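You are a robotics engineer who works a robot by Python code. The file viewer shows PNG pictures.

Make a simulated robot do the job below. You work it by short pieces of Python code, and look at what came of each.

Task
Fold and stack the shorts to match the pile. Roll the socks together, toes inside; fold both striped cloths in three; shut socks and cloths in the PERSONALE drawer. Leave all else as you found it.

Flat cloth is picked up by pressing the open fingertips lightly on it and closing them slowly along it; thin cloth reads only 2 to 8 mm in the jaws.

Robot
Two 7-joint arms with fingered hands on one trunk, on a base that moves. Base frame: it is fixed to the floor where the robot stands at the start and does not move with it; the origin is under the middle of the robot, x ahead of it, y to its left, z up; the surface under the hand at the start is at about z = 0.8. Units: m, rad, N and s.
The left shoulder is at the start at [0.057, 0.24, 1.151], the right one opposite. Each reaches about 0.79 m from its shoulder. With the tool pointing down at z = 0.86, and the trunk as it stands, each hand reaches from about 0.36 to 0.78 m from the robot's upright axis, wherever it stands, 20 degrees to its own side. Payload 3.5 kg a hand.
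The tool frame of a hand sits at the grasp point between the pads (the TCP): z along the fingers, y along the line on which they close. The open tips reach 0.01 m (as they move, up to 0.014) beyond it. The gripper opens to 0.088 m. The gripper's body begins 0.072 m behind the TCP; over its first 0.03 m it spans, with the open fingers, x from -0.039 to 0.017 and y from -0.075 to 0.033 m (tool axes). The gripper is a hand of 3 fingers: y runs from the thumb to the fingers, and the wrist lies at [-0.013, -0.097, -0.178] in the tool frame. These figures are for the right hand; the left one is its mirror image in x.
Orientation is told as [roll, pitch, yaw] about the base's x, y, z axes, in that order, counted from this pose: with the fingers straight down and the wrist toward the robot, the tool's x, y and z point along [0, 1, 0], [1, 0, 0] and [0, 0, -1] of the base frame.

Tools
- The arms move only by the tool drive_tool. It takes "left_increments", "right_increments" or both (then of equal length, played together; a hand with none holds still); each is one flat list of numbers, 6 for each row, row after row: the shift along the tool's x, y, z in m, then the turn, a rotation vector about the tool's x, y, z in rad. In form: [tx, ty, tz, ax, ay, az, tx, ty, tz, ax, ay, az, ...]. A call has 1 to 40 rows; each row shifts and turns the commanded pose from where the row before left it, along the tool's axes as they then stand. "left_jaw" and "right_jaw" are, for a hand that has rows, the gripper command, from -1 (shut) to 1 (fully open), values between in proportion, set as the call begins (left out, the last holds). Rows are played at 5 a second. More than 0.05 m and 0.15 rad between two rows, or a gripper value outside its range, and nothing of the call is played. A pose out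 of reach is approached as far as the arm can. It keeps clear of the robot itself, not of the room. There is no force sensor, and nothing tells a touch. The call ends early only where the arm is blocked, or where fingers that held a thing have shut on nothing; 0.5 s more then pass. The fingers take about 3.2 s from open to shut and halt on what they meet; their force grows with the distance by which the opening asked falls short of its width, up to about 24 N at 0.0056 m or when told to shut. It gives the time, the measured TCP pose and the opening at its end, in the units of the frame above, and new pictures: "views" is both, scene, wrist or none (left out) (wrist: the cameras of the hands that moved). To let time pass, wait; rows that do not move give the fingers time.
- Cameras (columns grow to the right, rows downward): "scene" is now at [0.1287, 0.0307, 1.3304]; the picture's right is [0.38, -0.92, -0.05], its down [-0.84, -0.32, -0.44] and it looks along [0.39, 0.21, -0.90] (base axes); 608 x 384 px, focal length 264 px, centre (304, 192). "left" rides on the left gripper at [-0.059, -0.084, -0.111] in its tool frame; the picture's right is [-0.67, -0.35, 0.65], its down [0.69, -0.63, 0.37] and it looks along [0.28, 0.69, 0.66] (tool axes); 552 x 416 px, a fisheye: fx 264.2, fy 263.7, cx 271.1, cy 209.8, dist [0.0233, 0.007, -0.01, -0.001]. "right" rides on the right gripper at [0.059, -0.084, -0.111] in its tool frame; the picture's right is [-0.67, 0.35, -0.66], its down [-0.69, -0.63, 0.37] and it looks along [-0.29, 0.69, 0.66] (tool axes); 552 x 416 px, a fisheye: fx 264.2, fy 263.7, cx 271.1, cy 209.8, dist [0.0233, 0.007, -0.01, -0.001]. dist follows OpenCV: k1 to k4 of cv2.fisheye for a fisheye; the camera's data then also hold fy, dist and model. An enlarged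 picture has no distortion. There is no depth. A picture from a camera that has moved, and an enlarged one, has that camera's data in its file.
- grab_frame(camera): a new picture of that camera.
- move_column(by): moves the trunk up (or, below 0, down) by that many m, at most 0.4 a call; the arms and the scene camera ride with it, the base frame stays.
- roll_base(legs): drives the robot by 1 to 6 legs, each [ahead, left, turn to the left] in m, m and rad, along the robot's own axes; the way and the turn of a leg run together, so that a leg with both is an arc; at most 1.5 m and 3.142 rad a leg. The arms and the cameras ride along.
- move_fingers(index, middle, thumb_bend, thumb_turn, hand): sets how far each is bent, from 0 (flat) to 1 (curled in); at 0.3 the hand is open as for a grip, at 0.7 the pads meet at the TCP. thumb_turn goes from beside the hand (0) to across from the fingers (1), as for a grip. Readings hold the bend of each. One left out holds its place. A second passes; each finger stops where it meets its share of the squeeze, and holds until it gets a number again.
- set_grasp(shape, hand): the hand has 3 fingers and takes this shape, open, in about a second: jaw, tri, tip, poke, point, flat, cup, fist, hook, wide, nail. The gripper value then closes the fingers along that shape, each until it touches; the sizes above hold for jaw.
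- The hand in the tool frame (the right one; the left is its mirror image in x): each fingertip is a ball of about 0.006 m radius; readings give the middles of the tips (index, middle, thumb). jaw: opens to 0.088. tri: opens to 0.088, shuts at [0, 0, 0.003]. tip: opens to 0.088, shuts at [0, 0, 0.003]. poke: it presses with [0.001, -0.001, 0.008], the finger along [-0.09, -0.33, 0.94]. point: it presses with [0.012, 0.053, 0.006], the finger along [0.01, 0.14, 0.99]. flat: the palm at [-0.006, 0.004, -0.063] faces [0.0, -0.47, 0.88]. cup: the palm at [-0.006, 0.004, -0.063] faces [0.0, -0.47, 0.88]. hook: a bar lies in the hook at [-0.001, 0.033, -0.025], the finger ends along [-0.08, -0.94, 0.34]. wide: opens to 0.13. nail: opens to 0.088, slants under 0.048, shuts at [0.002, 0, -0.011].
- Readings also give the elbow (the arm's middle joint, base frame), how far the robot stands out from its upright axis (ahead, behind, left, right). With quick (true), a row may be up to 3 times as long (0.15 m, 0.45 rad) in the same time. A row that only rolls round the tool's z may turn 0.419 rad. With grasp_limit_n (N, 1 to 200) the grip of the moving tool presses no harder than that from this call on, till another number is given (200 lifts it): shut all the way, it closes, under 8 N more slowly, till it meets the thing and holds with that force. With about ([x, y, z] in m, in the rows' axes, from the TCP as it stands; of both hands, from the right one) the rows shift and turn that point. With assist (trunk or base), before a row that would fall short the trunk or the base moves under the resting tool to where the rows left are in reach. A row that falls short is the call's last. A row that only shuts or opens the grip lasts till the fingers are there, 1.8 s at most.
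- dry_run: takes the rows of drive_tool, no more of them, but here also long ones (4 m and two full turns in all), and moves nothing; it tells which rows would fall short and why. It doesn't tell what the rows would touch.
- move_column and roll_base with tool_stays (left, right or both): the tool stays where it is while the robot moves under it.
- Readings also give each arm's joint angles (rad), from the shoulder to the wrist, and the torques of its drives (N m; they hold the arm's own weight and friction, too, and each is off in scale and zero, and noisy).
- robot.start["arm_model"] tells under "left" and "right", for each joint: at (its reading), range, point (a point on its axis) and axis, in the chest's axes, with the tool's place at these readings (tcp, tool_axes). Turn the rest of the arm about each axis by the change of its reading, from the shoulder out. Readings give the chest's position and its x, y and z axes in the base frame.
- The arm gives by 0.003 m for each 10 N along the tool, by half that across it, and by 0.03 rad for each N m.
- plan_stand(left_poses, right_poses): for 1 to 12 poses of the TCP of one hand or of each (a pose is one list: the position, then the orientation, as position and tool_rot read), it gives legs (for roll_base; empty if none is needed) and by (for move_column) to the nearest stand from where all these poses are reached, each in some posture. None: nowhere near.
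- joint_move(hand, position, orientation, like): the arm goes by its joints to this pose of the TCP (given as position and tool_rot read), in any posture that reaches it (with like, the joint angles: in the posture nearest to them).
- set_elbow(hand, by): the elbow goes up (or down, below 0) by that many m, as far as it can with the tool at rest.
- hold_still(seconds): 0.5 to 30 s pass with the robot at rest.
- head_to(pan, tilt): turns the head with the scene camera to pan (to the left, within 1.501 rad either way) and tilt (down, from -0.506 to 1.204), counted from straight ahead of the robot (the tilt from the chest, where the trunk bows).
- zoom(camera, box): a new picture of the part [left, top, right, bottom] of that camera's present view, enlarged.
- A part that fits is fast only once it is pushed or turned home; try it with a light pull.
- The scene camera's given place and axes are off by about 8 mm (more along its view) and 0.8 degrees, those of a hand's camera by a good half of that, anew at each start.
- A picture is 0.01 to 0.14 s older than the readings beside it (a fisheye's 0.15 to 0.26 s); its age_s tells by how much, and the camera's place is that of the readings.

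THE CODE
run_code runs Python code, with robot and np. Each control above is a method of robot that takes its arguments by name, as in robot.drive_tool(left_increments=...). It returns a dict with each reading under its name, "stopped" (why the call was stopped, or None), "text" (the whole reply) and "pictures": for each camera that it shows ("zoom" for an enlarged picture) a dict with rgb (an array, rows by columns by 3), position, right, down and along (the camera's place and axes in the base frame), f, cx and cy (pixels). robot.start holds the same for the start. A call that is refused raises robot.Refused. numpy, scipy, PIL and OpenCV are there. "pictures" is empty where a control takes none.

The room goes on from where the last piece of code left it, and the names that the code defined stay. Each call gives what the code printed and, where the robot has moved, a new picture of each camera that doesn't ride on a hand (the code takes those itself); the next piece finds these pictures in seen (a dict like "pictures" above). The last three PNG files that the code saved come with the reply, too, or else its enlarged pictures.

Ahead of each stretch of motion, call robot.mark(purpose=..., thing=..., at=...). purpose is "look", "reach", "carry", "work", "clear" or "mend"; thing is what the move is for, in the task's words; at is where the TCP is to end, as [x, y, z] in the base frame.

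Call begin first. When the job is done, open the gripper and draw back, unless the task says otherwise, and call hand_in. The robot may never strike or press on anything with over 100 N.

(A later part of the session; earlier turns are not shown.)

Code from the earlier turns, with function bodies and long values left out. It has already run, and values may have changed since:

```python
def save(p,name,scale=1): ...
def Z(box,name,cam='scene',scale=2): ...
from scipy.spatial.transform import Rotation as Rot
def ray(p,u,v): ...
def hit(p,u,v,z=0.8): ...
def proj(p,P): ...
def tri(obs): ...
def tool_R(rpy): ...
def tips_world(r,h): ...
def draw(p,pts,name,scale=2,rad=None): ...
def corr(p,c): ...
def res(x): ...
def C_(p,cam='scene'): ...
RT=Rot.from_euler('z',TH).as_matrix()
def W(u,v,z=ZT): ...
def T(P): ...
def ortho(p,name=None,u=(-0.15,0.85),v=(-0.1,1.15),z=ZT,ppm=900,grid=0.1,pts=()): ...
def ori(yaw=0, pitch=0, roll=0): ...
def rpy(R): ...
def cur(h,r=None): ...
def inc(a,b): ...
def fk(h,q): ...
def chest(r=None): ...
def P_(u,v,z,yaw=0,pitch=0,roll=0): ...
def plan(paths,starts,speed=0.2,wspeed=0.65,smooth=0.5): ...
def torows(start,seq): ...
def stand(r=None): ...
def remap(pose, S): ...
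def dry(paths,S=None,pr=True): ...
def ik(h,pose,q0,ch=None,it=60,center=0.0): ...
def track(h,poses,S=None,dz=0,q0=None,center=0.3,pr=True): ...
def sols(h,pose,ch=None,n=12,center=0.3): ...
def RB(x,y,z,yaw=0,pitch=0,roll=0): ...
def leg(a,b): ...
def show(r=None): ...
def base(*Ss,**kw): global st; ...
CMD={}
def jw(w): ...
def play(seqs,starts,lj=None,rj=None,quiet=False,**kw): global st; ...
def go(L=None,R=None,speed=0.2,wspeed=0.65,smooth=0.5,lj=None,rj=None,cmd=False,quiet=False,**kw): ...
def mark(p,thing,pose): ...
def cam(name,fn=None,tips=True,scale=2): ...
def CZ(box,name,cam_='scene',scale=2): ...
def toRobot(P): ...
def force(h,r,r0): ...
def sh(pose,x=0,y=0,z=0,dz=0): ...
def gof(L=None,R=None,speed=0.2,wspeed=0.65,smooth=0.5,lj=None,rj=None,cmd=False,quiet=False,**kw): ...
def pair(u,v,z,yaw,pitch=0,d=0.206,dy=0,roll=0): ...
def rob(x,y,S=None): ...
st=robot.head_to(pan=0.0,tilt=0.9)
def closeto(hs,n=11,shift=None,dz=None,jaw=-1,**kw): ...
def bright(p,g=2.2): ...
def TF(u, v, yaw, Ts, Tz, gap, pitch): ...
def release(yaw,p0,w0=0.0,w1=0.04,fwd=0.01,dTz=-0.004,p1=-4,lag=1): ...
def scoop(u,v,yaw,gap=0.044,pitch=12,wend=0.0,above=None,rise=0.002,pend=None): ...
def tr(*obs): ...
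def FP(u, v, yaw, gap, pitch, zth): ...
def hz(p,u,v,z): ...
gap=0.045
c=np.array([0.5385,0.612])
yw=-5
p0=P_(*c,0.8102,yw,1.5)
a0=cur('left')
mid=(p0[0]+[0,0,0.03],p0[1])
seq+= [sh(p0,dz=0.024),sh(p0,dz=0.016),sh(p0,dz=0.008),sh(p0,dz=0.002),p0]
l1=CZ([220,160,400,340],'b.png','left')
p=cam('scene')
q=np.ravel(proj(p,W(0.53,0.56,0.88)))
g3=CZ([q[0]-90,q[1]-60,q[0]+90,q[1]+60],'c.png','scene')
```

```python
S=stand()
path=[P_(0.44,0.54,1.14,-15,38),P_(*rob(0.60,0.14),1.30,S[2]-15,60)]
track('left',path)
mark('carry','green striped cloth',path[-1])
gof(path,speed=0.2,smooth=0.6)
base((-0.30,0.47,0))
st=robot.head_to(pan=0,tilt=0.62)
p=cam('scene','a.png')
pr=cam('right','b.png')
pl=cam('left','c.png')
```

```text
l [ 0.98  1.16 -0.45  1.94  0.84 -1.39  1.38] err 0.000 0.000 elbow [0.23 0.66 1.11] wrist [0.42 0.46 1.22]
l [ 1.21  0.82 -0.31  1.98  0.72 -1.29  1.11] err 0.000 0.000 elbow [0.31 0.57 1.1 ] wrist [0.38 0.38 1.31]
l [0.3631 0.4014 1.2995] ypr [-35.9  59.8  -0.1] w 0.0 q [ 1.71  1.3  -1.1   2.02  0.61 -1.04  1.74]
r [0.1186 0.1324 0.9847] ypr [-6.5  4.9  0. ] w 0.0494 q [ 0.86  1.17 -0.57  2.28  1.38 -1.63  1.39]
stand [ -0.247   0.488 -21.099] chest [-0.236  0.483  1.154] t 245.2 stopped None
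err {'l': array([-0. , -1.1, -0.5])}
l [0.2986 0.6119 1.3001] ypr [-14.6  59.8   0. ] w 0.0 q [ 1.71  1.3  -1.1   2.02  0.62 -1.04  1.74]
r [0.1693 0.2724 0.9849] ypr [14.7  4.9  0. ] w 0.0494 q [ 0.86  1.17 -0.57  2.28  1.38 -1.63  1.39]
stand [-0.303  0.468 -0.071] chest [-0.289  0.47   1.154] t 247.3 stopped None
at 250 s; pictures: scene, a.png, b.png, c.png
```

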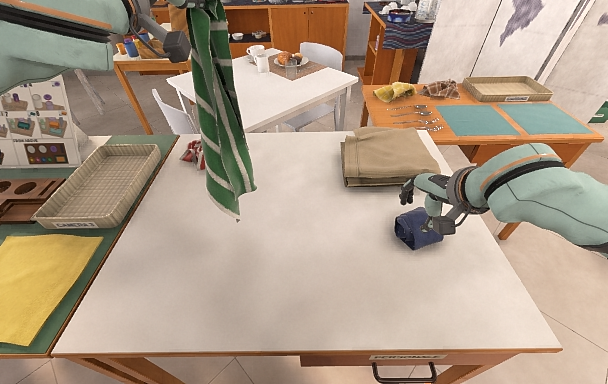

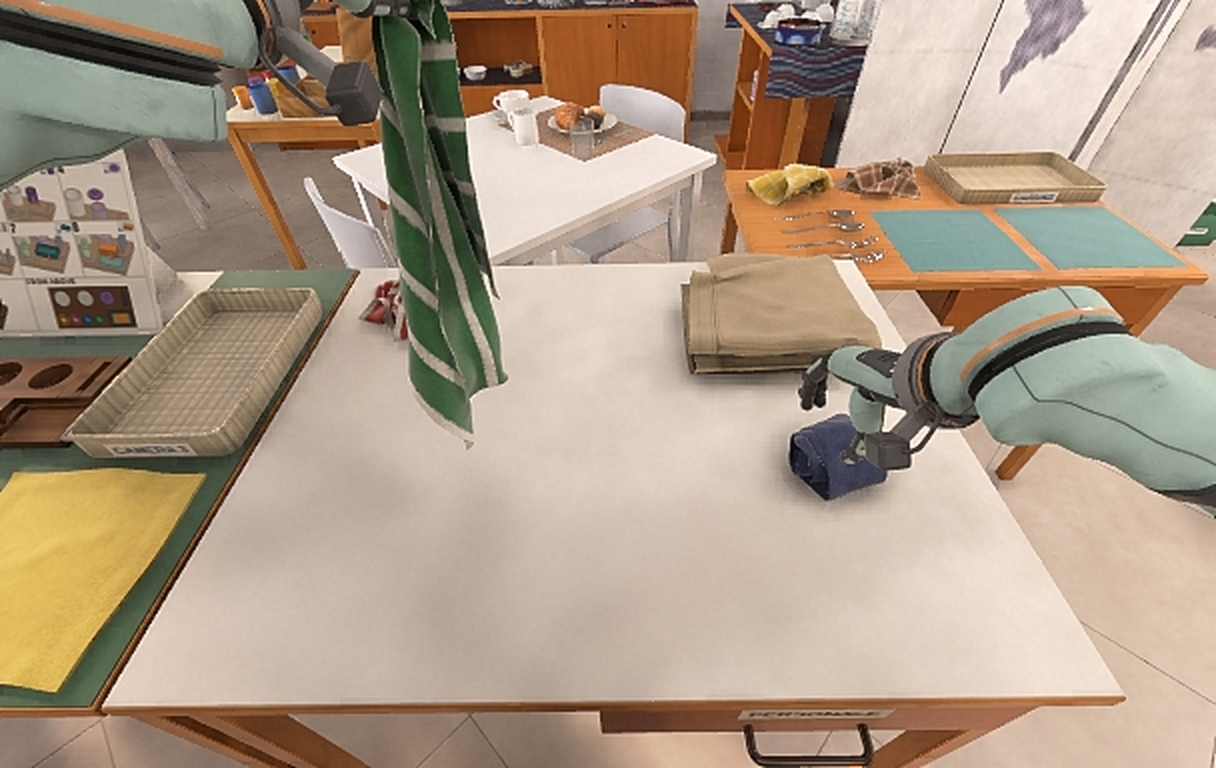

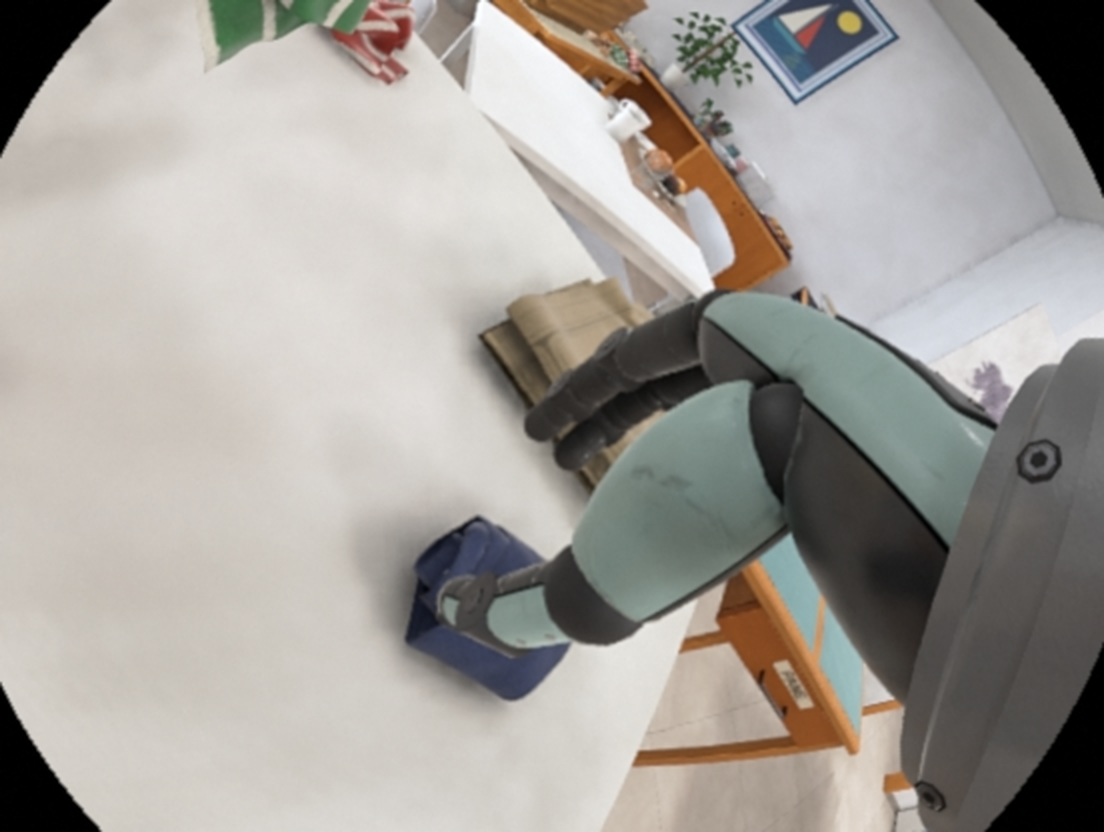

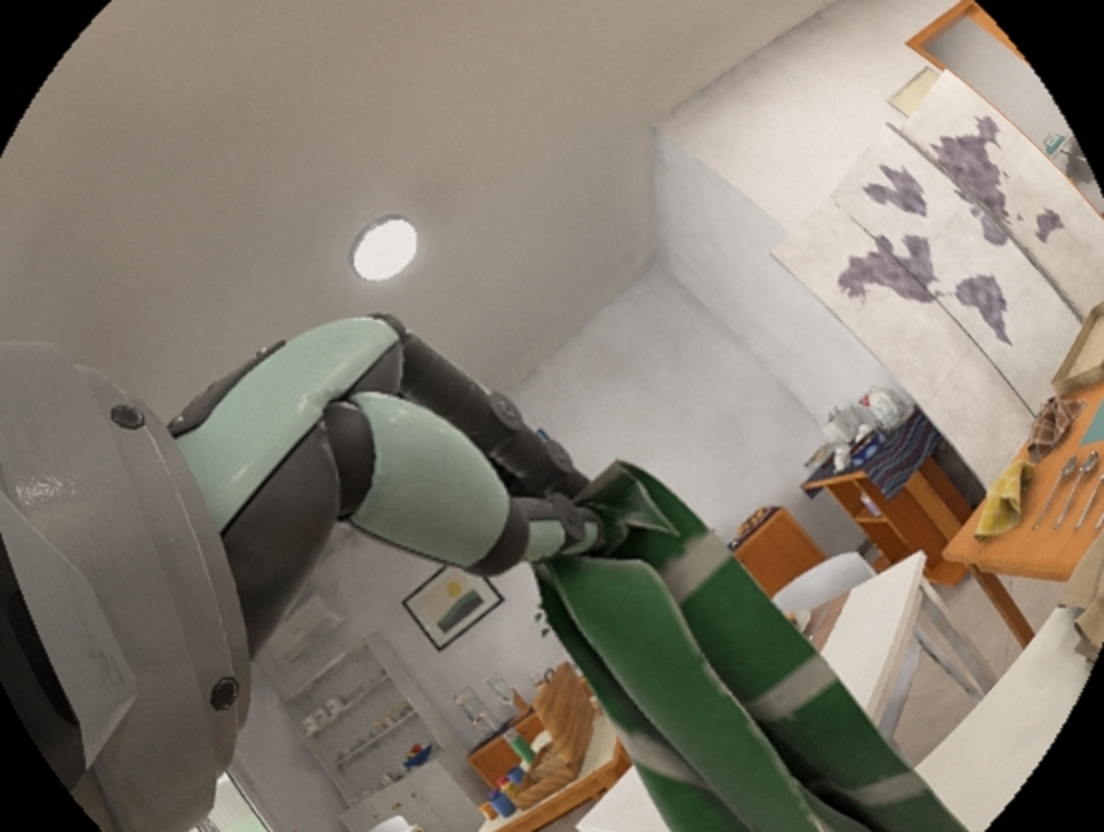

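```python
h1=CZ([120,0,340,235],'a.png','scene')
h2=CZ([190,115,300,230],'b.png','scene')
k=CZ([365,70,470,112],'c.png','scene')
```

```text
at 254 s; pictures: a.png, b.png, c.png
```

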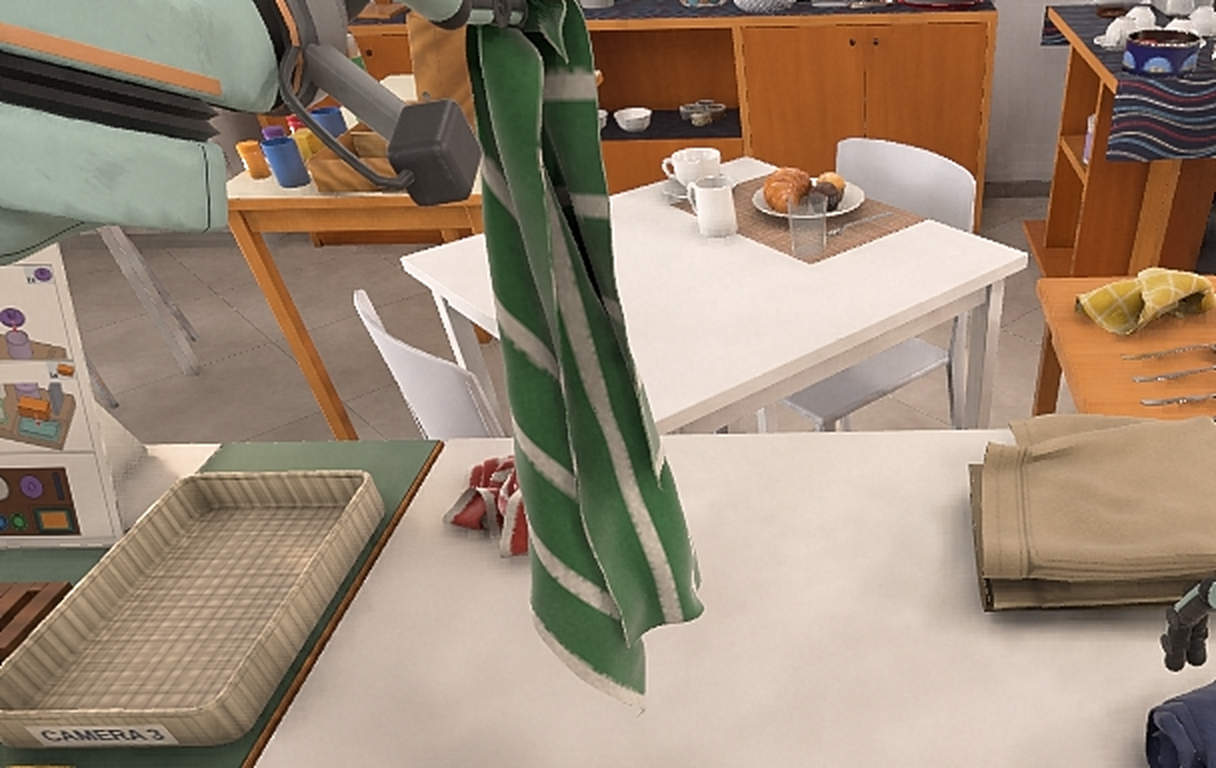

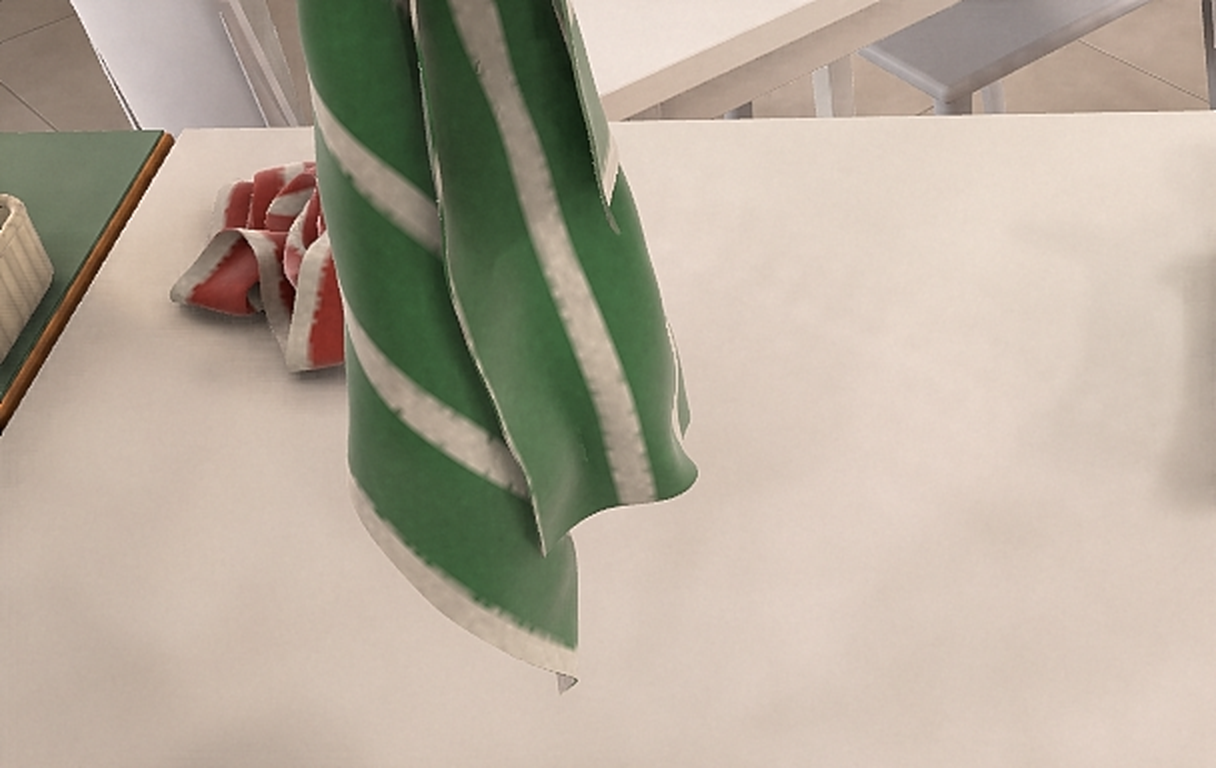

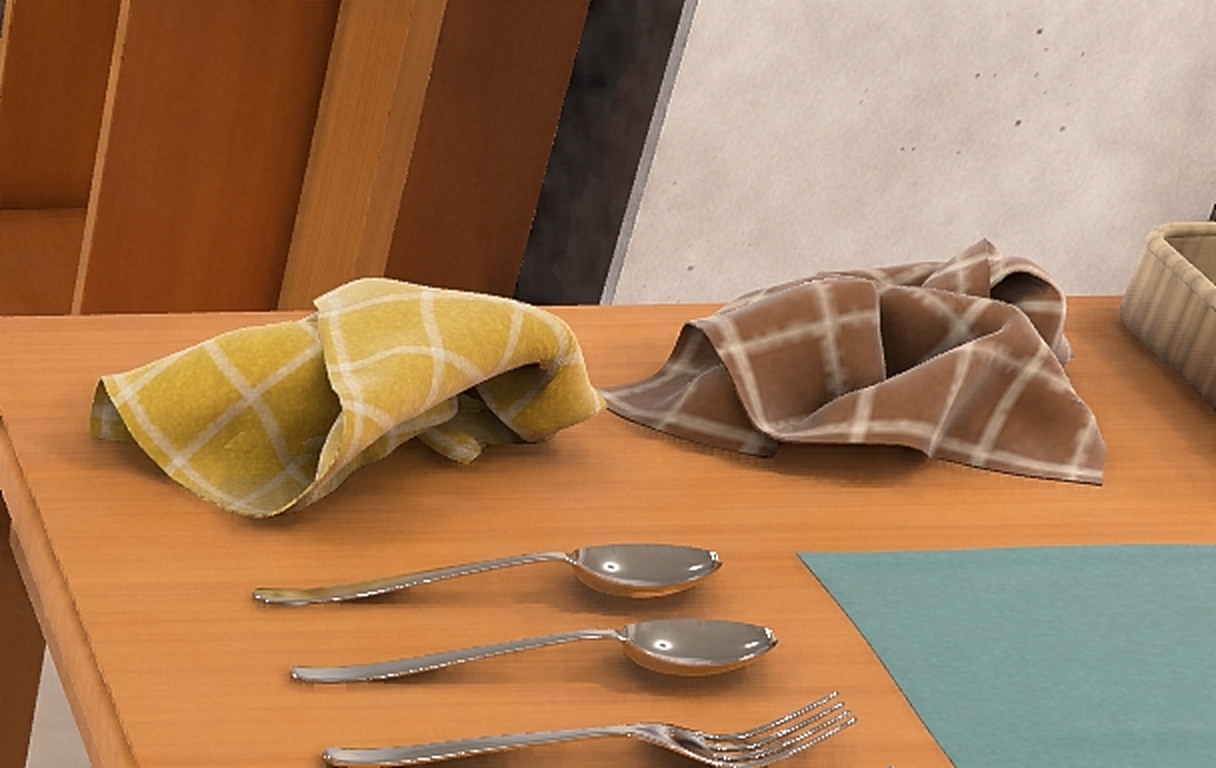

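```python
def HZ(u,v,z,az,el=0,spin=0,h='right'):
    a,e=np.radians([az,el]); zt=np.array([np.cos(a)*np.cos(e),np.sin(a)*np.cos(e),np.sin(e)])
    up=np.array([0,0,1.0]); x=up-zt*(up@zt); x/=np.linalg.norm(x)
    if h=='left': x=-x
    R=np.c_[x,np.cross(zt,x),zt]@Rot.from_euler('z',np.radians(spin)).as_matrix()
    return (W(u,v,z),RT@R)
def atu(p,px,py,u):
    o=T(p['position']); r_=ray(p,px/2,py/2); r_=r_[1] if isinstance(r_,tuple) else r_
    dd=RT.T@r_; return (o+dd*(u-o[0])/dd[0]).round(3)
for n,px in [('B',(615,230)),('D',(545,555)),('A',(577,683))]: print(n,atu(h2,*px,0.28),atu(h2,*px,0.32))
pr=cam('right','b.png'); print('A',tr((h2,577,683),(pr,205,70)))
for az in (10,30,50,70):
    a=np.radians(az); pz=HZ(0.30-0.13*np.cos(a),0.575-0.13*np.sin(a),1.05,az,-10)
    print(az,dry({'right':[pz]},pr=False)[:120]); track('right',[pz,HZ(0.30,0.575,1.05,az,-10)])
```

```text
B [0.28  0.586 1.056] [0.32  0.597 1.028]
D [0.28  0.633 0.921] [0.32  0.648 0.88 ]
A [0.28  0.634 0.853] [0.32  0.65  0.806]
A (array([0.291, 0.638, 0.843]), array([0.0021, 0.0021]))
10 right hand would fall short: row 1 (row 1: the arm would meet the robot's body; short by 0.029 m and 0.209 rad; another 
r [ 0.59 -0.4  -0.77  1.59 -0.78 -1.98  3.  ] err 0.033 0.126 elbow [0.11 0.13 0.91] wrist [0.16 0.38 1.04]
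r [ 1.03 -0.4  -0.31  1.05 -0.83 -1.72  3.  ] err 0.070 0.221 elbow [0.18 0.17 0.98] wrist [0.3  0.42 1.05]
30 every row is in reach
r [ 0.38 -0.34 -0.68  1.99 -0.68 -1.45  2.49] err 0.000 0.000 elbow [0.08 0.09 0.88] wrist [0.18 0.28 1.07]
r [ 0.83 -0.37 -0.44  1.41 -0.65 -1.36  2.73] err 0.000 0.001 elbow [0.16 0.14 0.94] wrist [0.27 0.38 1.07]
50 every row is in reach
r [ 0.43 -0.11 -0.43  2.14 -0.06 -1.24  2.09] err 0.000 0.000 elbow [0.13 0.03 0.87] wrist [0.26 0.2  1.07]
r [ 0.76 -0.23 -0.41  1.6  -0.27 -1.07  2.29] err 0.000 0.000 elbow [0.18 0.11 0.92] wrist [0.3  0.32 1.07]
70 every row is in reach
r [ 0.57  0.19 -0.25  2.    0.63 -1.05  1.78] err 0.000 0.000 elbow [ 0.21 -0.03  0.89] wrist [0.35 0.15 1.07]
r [ 0.81 -0.02 -0.38  1.61  0.31 -0.89  1.91] err 0.000 0.000 elbow [0.23 0.06 0.93] wrist [0.36 0.28 1.07]
at 254 s; pictures: scene, b.png
```

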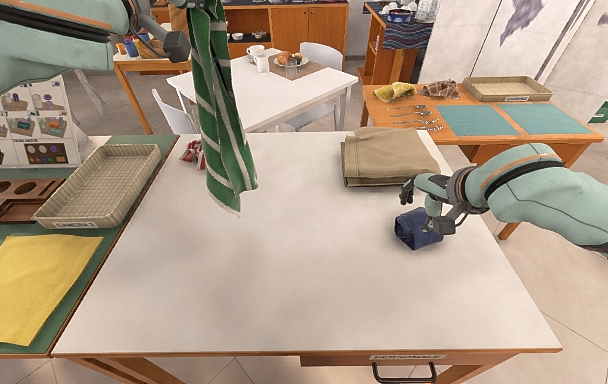

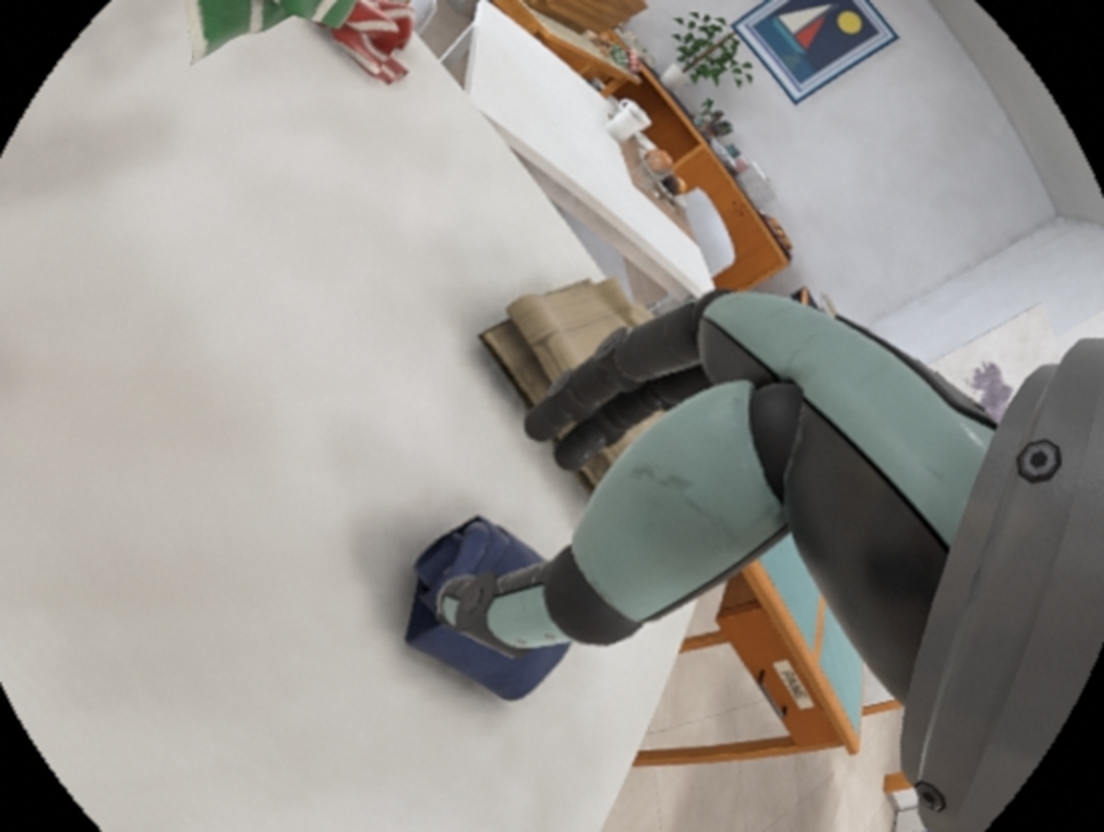

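```python
az=55; a=np.radians(az)
pz=HZ(0.295-0.125*np.cos(a),0.588-0.125*np.sin(a),1.045,az,-10)
mark('reach','green striped cloth',HZ(0.295,0.588,1.045,az))
gof(R=[pz],speed=0.2,wspeed=0.7,smooth=0.6,rj=jw(0.035))
print(T(st['right_elbow']).round(3))
st=robot.hold_still(seconds=2)
pr=cam('right','a.png')
h1=CZ([150,60,330,235],'b.png','scene')
l1=CZ([230,190,410,370],'c.png','left')
```

```text
l [0.2992 0.613  1.2995] ypr [-14.6  59.8  -0.1] w 0.0 q [ 1.71  1.3  -1.1   2.02  0.61 -1.04  1.74]
r [0.223  0.4855 1.046 ] ypr [-34.9  -0.   79.9] w 0.036 q [ 0.6   0.21 -0.57  2.13  0.09 -1.31  2.44]
stand [-0.302  0.468 -0.128] chest [-0.289  0.471  1.154] t 257.9 stopped None
err {'r': array([-0.3, -0.1,  1. ])}
[-0.086  0.202  0.894]
at 260 s; pictures: scene, a.png, b.png, c.png
```

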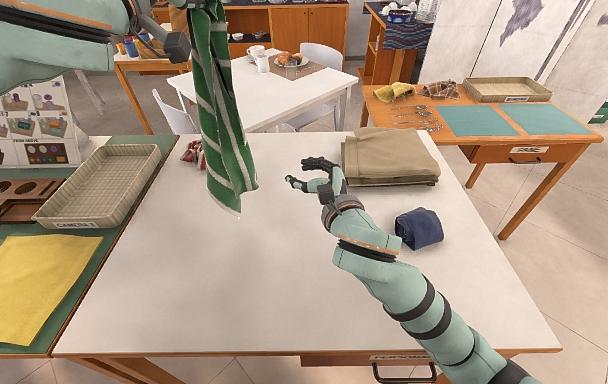

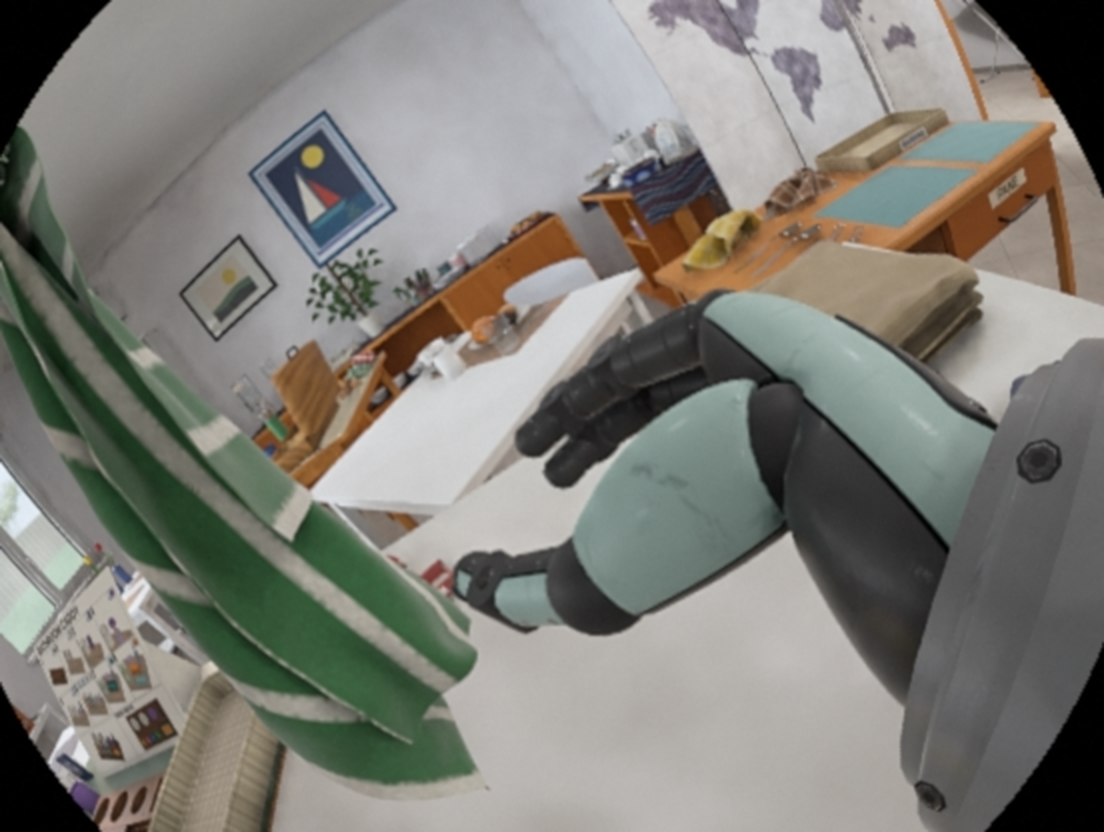

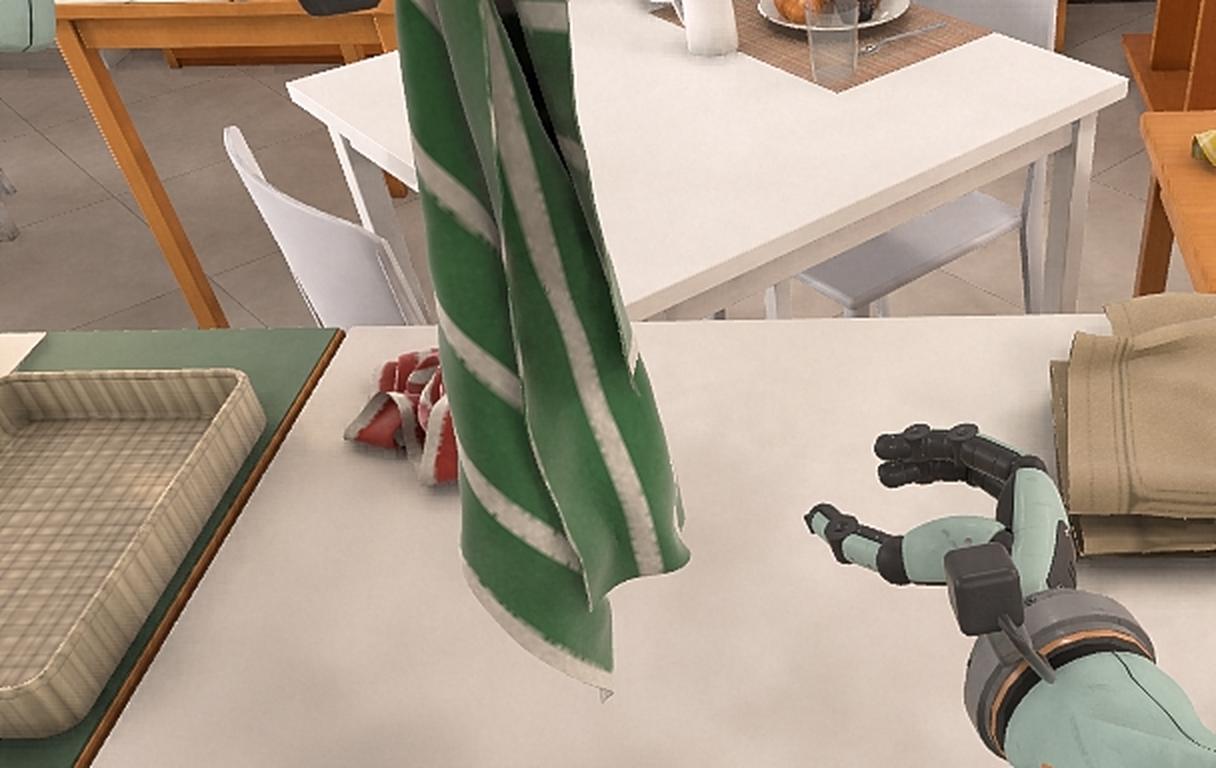

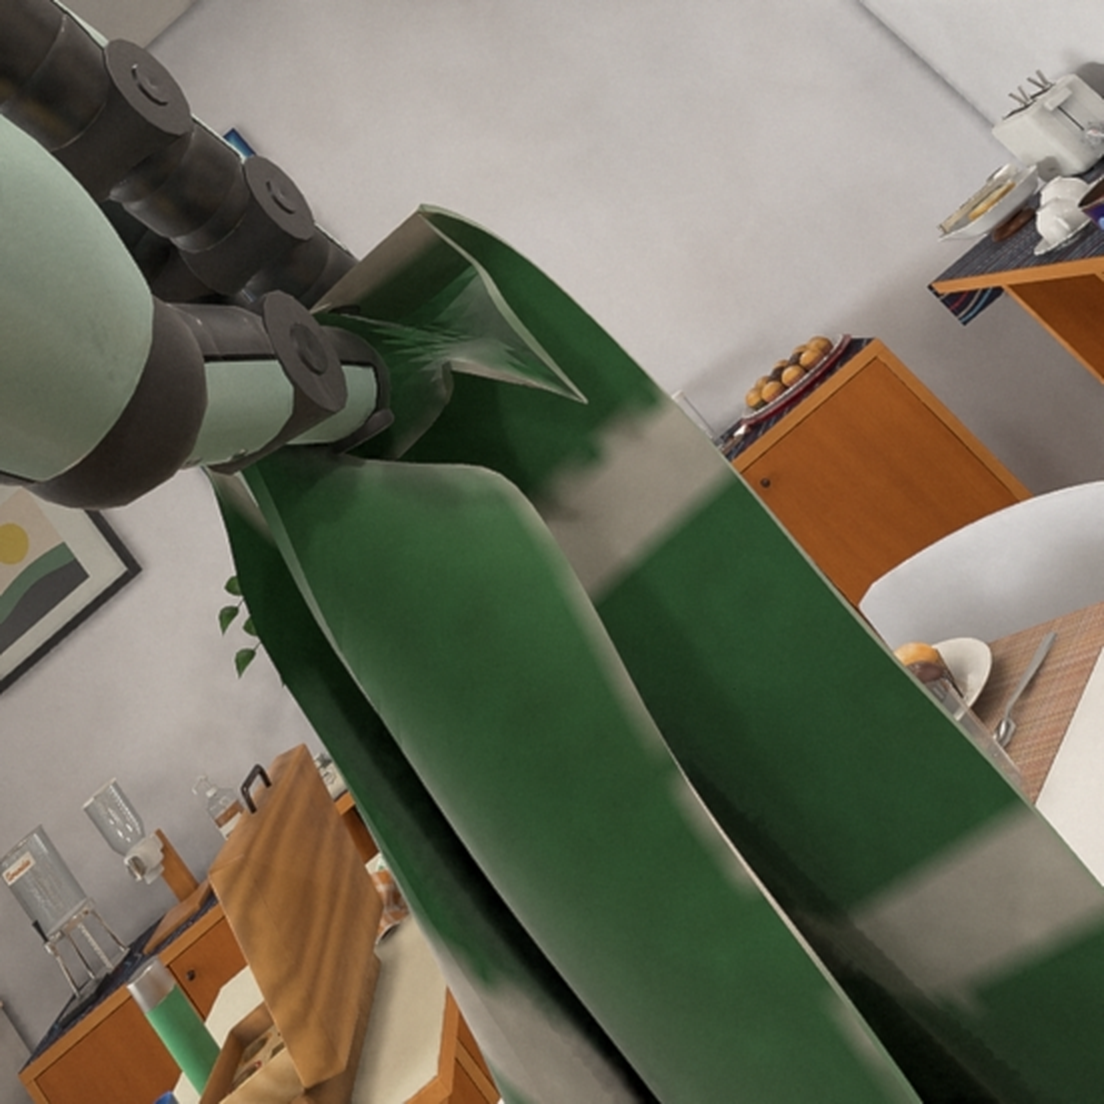

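```python
rb=CZ([70,180,250,360],'a.png','right')
hb=CZ([215,105,285,175],'b.png','scene')
pl=cam('left'); q=np.ravel(proj(pl,W(0.295,0.588,1.045))); print(q)
rb2=CZ([70,180,250,360],'c.png','right')
```

```text
[506.4466 455.8453]
at 260 s; pictures: a.png, b.png, c.png
```

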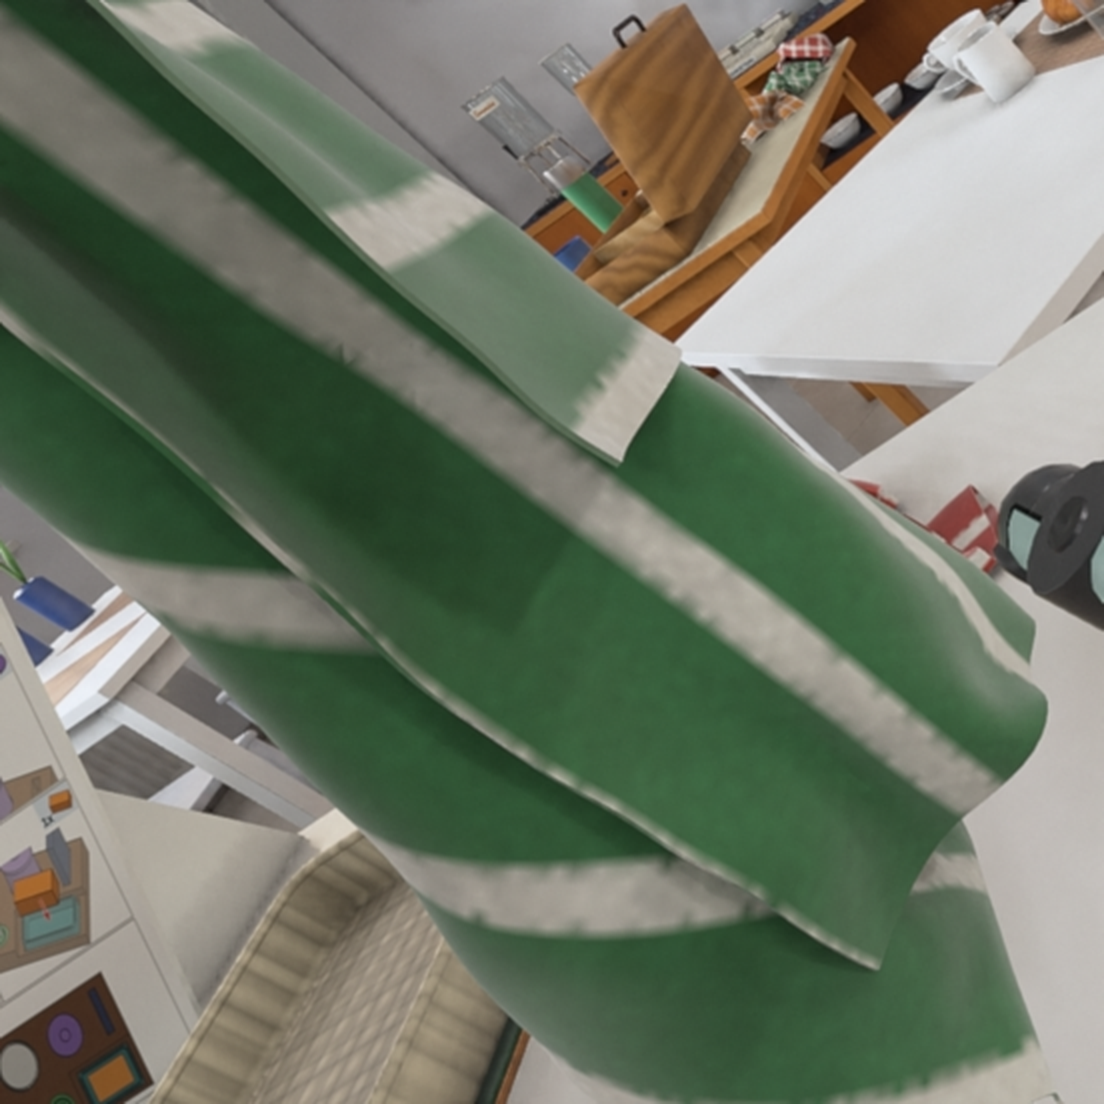

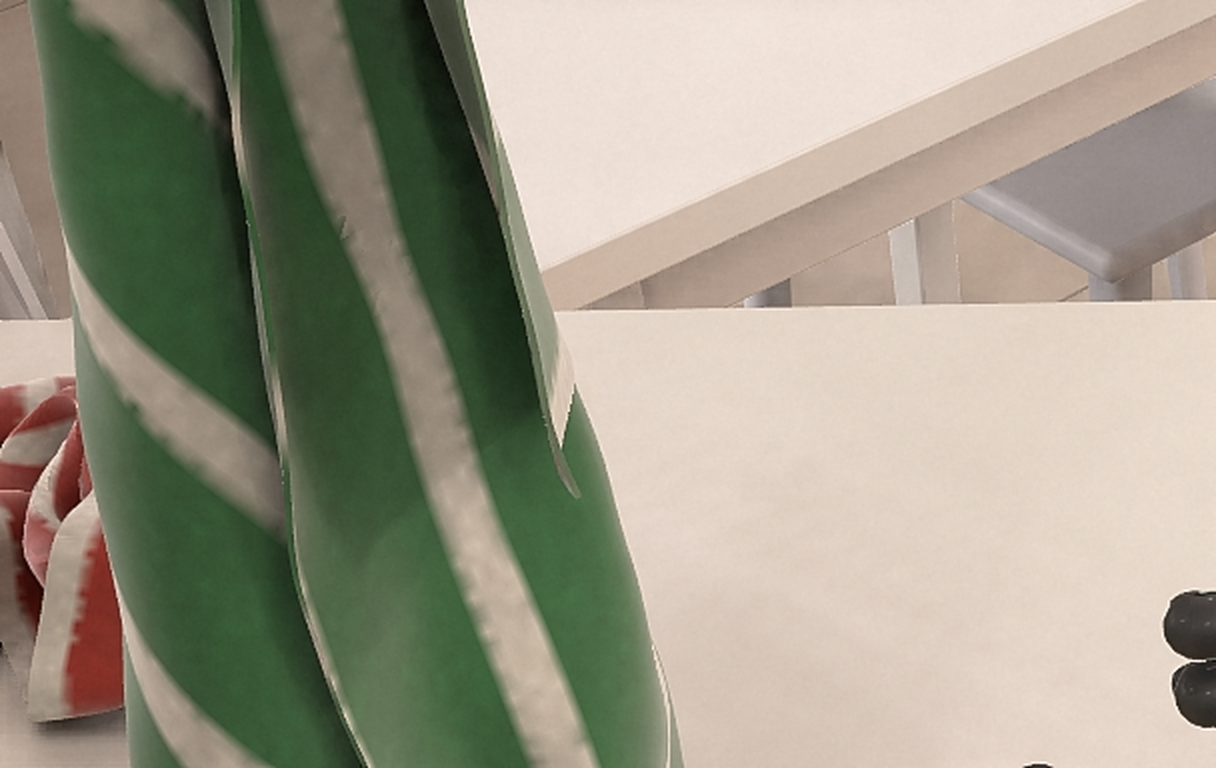

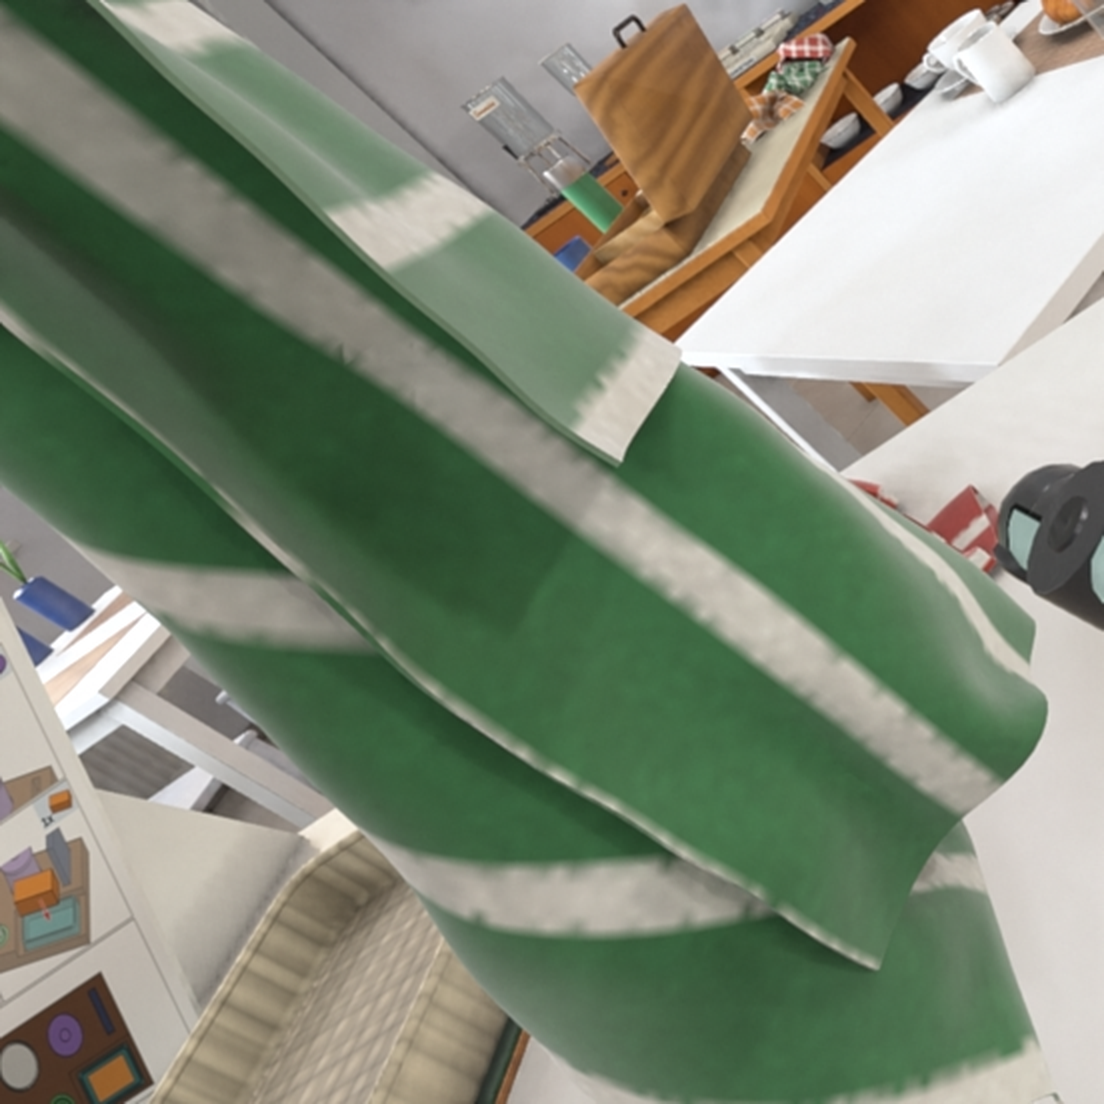

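```python
print('B',tr((rb,621,462),(hb,578,497)))
print('white far',tr((rb,682,355),(hb,577,385)))
print('white mid',tr((rb,640,425),(hb,561,447)))
print('s5 edge',tr((rb,388,270),(hb,508,225)))
print('pleat stripe mark',tr((rb,345,355),(hb,345,228)))
print('D',tr((rb,878,968),(h1,591,609)))
print('stripe1 bottom',tr((rb,985,797),(h1,650,575)))
print('stripe2 bottom',tr((rb,1030,680),(h1,680,535)))
print('cam',T(rb['position']),T(hb['position']))
# epipolar matching of the pleat stripe's right border
def epi(pa,xa,ya,pb,poly):
    best=None
    for (x0,y0),(x1,y1) in zip(poly[:-1],poly[1:]):
        for t in np.linspace(0,1,30):
            P,e=tri([(pa,xa/2,ya/2),(pb,(x0+(x1-x0)*t)/2,(y0+(y1-y0)*t)/2)])
            if best is None or e.sum()<best[0]: best=(e.sum(),T(P).round(3))
    return best
poly=[(340,0),(385,170),(420,290),(455,380),(490,500),(540,620),(595,760)]
for q in [(300,245),(450,345),(600,470),(720,560)]: print(q,epi(rb,*q,hb,poly))
poly=[(425,0),(470,130),(508,230),(530,350),(550,440),(578,497)]
for q in [(150,60),(330,215),(480,360),(560,425)]: print('edge',q,epi(rb,*q,hb,poly))
```

```text
B (array([0.278, 0.584, 1.056]), array([0.0003, 0.0003]))
white far (array([0.324, 0.59 , 1.052]), array([0.0023, 0.0023]))
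white mid (array([0.299, 0.59 , 1.053]), array([0.0006, 0.0006]))
s5 edge (array([0.286, 0.589, 1.106]), array([0.0006, 0.0006]))
pleat stripe mark (array([0.302, 0.621, 1.096]), array([0.0001, 0.0001]))
D (array([0.268, 0.628, 0.931]), array([0.0006, 0.0006]))
stripe1 bottom (array([0.297, 0.603, 0.927]), array([0., 0.]))
stripe2 bottom (array([0.329, 0.591, 0.925]), array([0.0016, 0.0016]))
cam [0.1031 0.4528 1.1167] [-0.1462  0.4699  1.3569]
Traceback (most recent call last):
  File "code112", line 19, in <module>
    for q in [(300,245),(450,345),(600,470),(720,560)]: print(q,epi(rb,*q,hb,poly))
                                                                ~~~^^^^^^^^^^^^^^^
  File "code112", line 16, in epi
    if best is None or e.sum()<best[0]: best=(e.sum(),T(P).round(3))
                                              ^^^^^
AttributeError: 'list' object has no attribute 'sum'
at 260 s; pictures: none, as the robot has not moved
```

```python
G=np.array([0.297,0.588,1.073]); ad=np.array([np.cos(np.radians(14)),np.sin(np.radians(14)),0])
pre=HZ(*(G-ad*0.05),34,0); grasp=HZ(*G,34,0)
print(dry({'right':[pre,grasp]},pr=False))
mark('reach','green striped cloth',grasp)
gof(R=[HZ(*(G-ad*0.07+[0,-0.025,-0.005]),40,-3),pre],speed=0.12,smooth=0.4,rj=jw(0.028))
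print(T(st['right_elbow']).round(3),T(tips_world(st,'right')).round(3))
rb=CZ([140,180,320,360],'a.png','right')
hb=CZ([205,95,295,185],'b.png','scene')
```

```text
every row is in reach
l [0.299  0.6134 1.2996] ypr [-14.5  59.8  -0.1] w 0.0 q [ 1.72  1.3  -1.1   2.02  0.62 -1.04  1.74]
r [0.2481 0.5769 1.0735] ypr [-56.3   0.2  89.9] w 0.0259 q [ 0.82 -0.14 -0.75  1.66 -0.48 -1.57  3.  ]
stand [-0.302  0.468 -0.128] chest [-0.289  0.472  1.154] t 261.7 stopped None
err {'r': array([-0.4,  1. ,  0.5])}
[-0.057  0.324  0.928] [[0.262 0.562 1.079]
 [0.261 0.562 1.065]
 [0.239 0.596 1.073]]
at 262 s; pictures: scene, a.png, b.png
```

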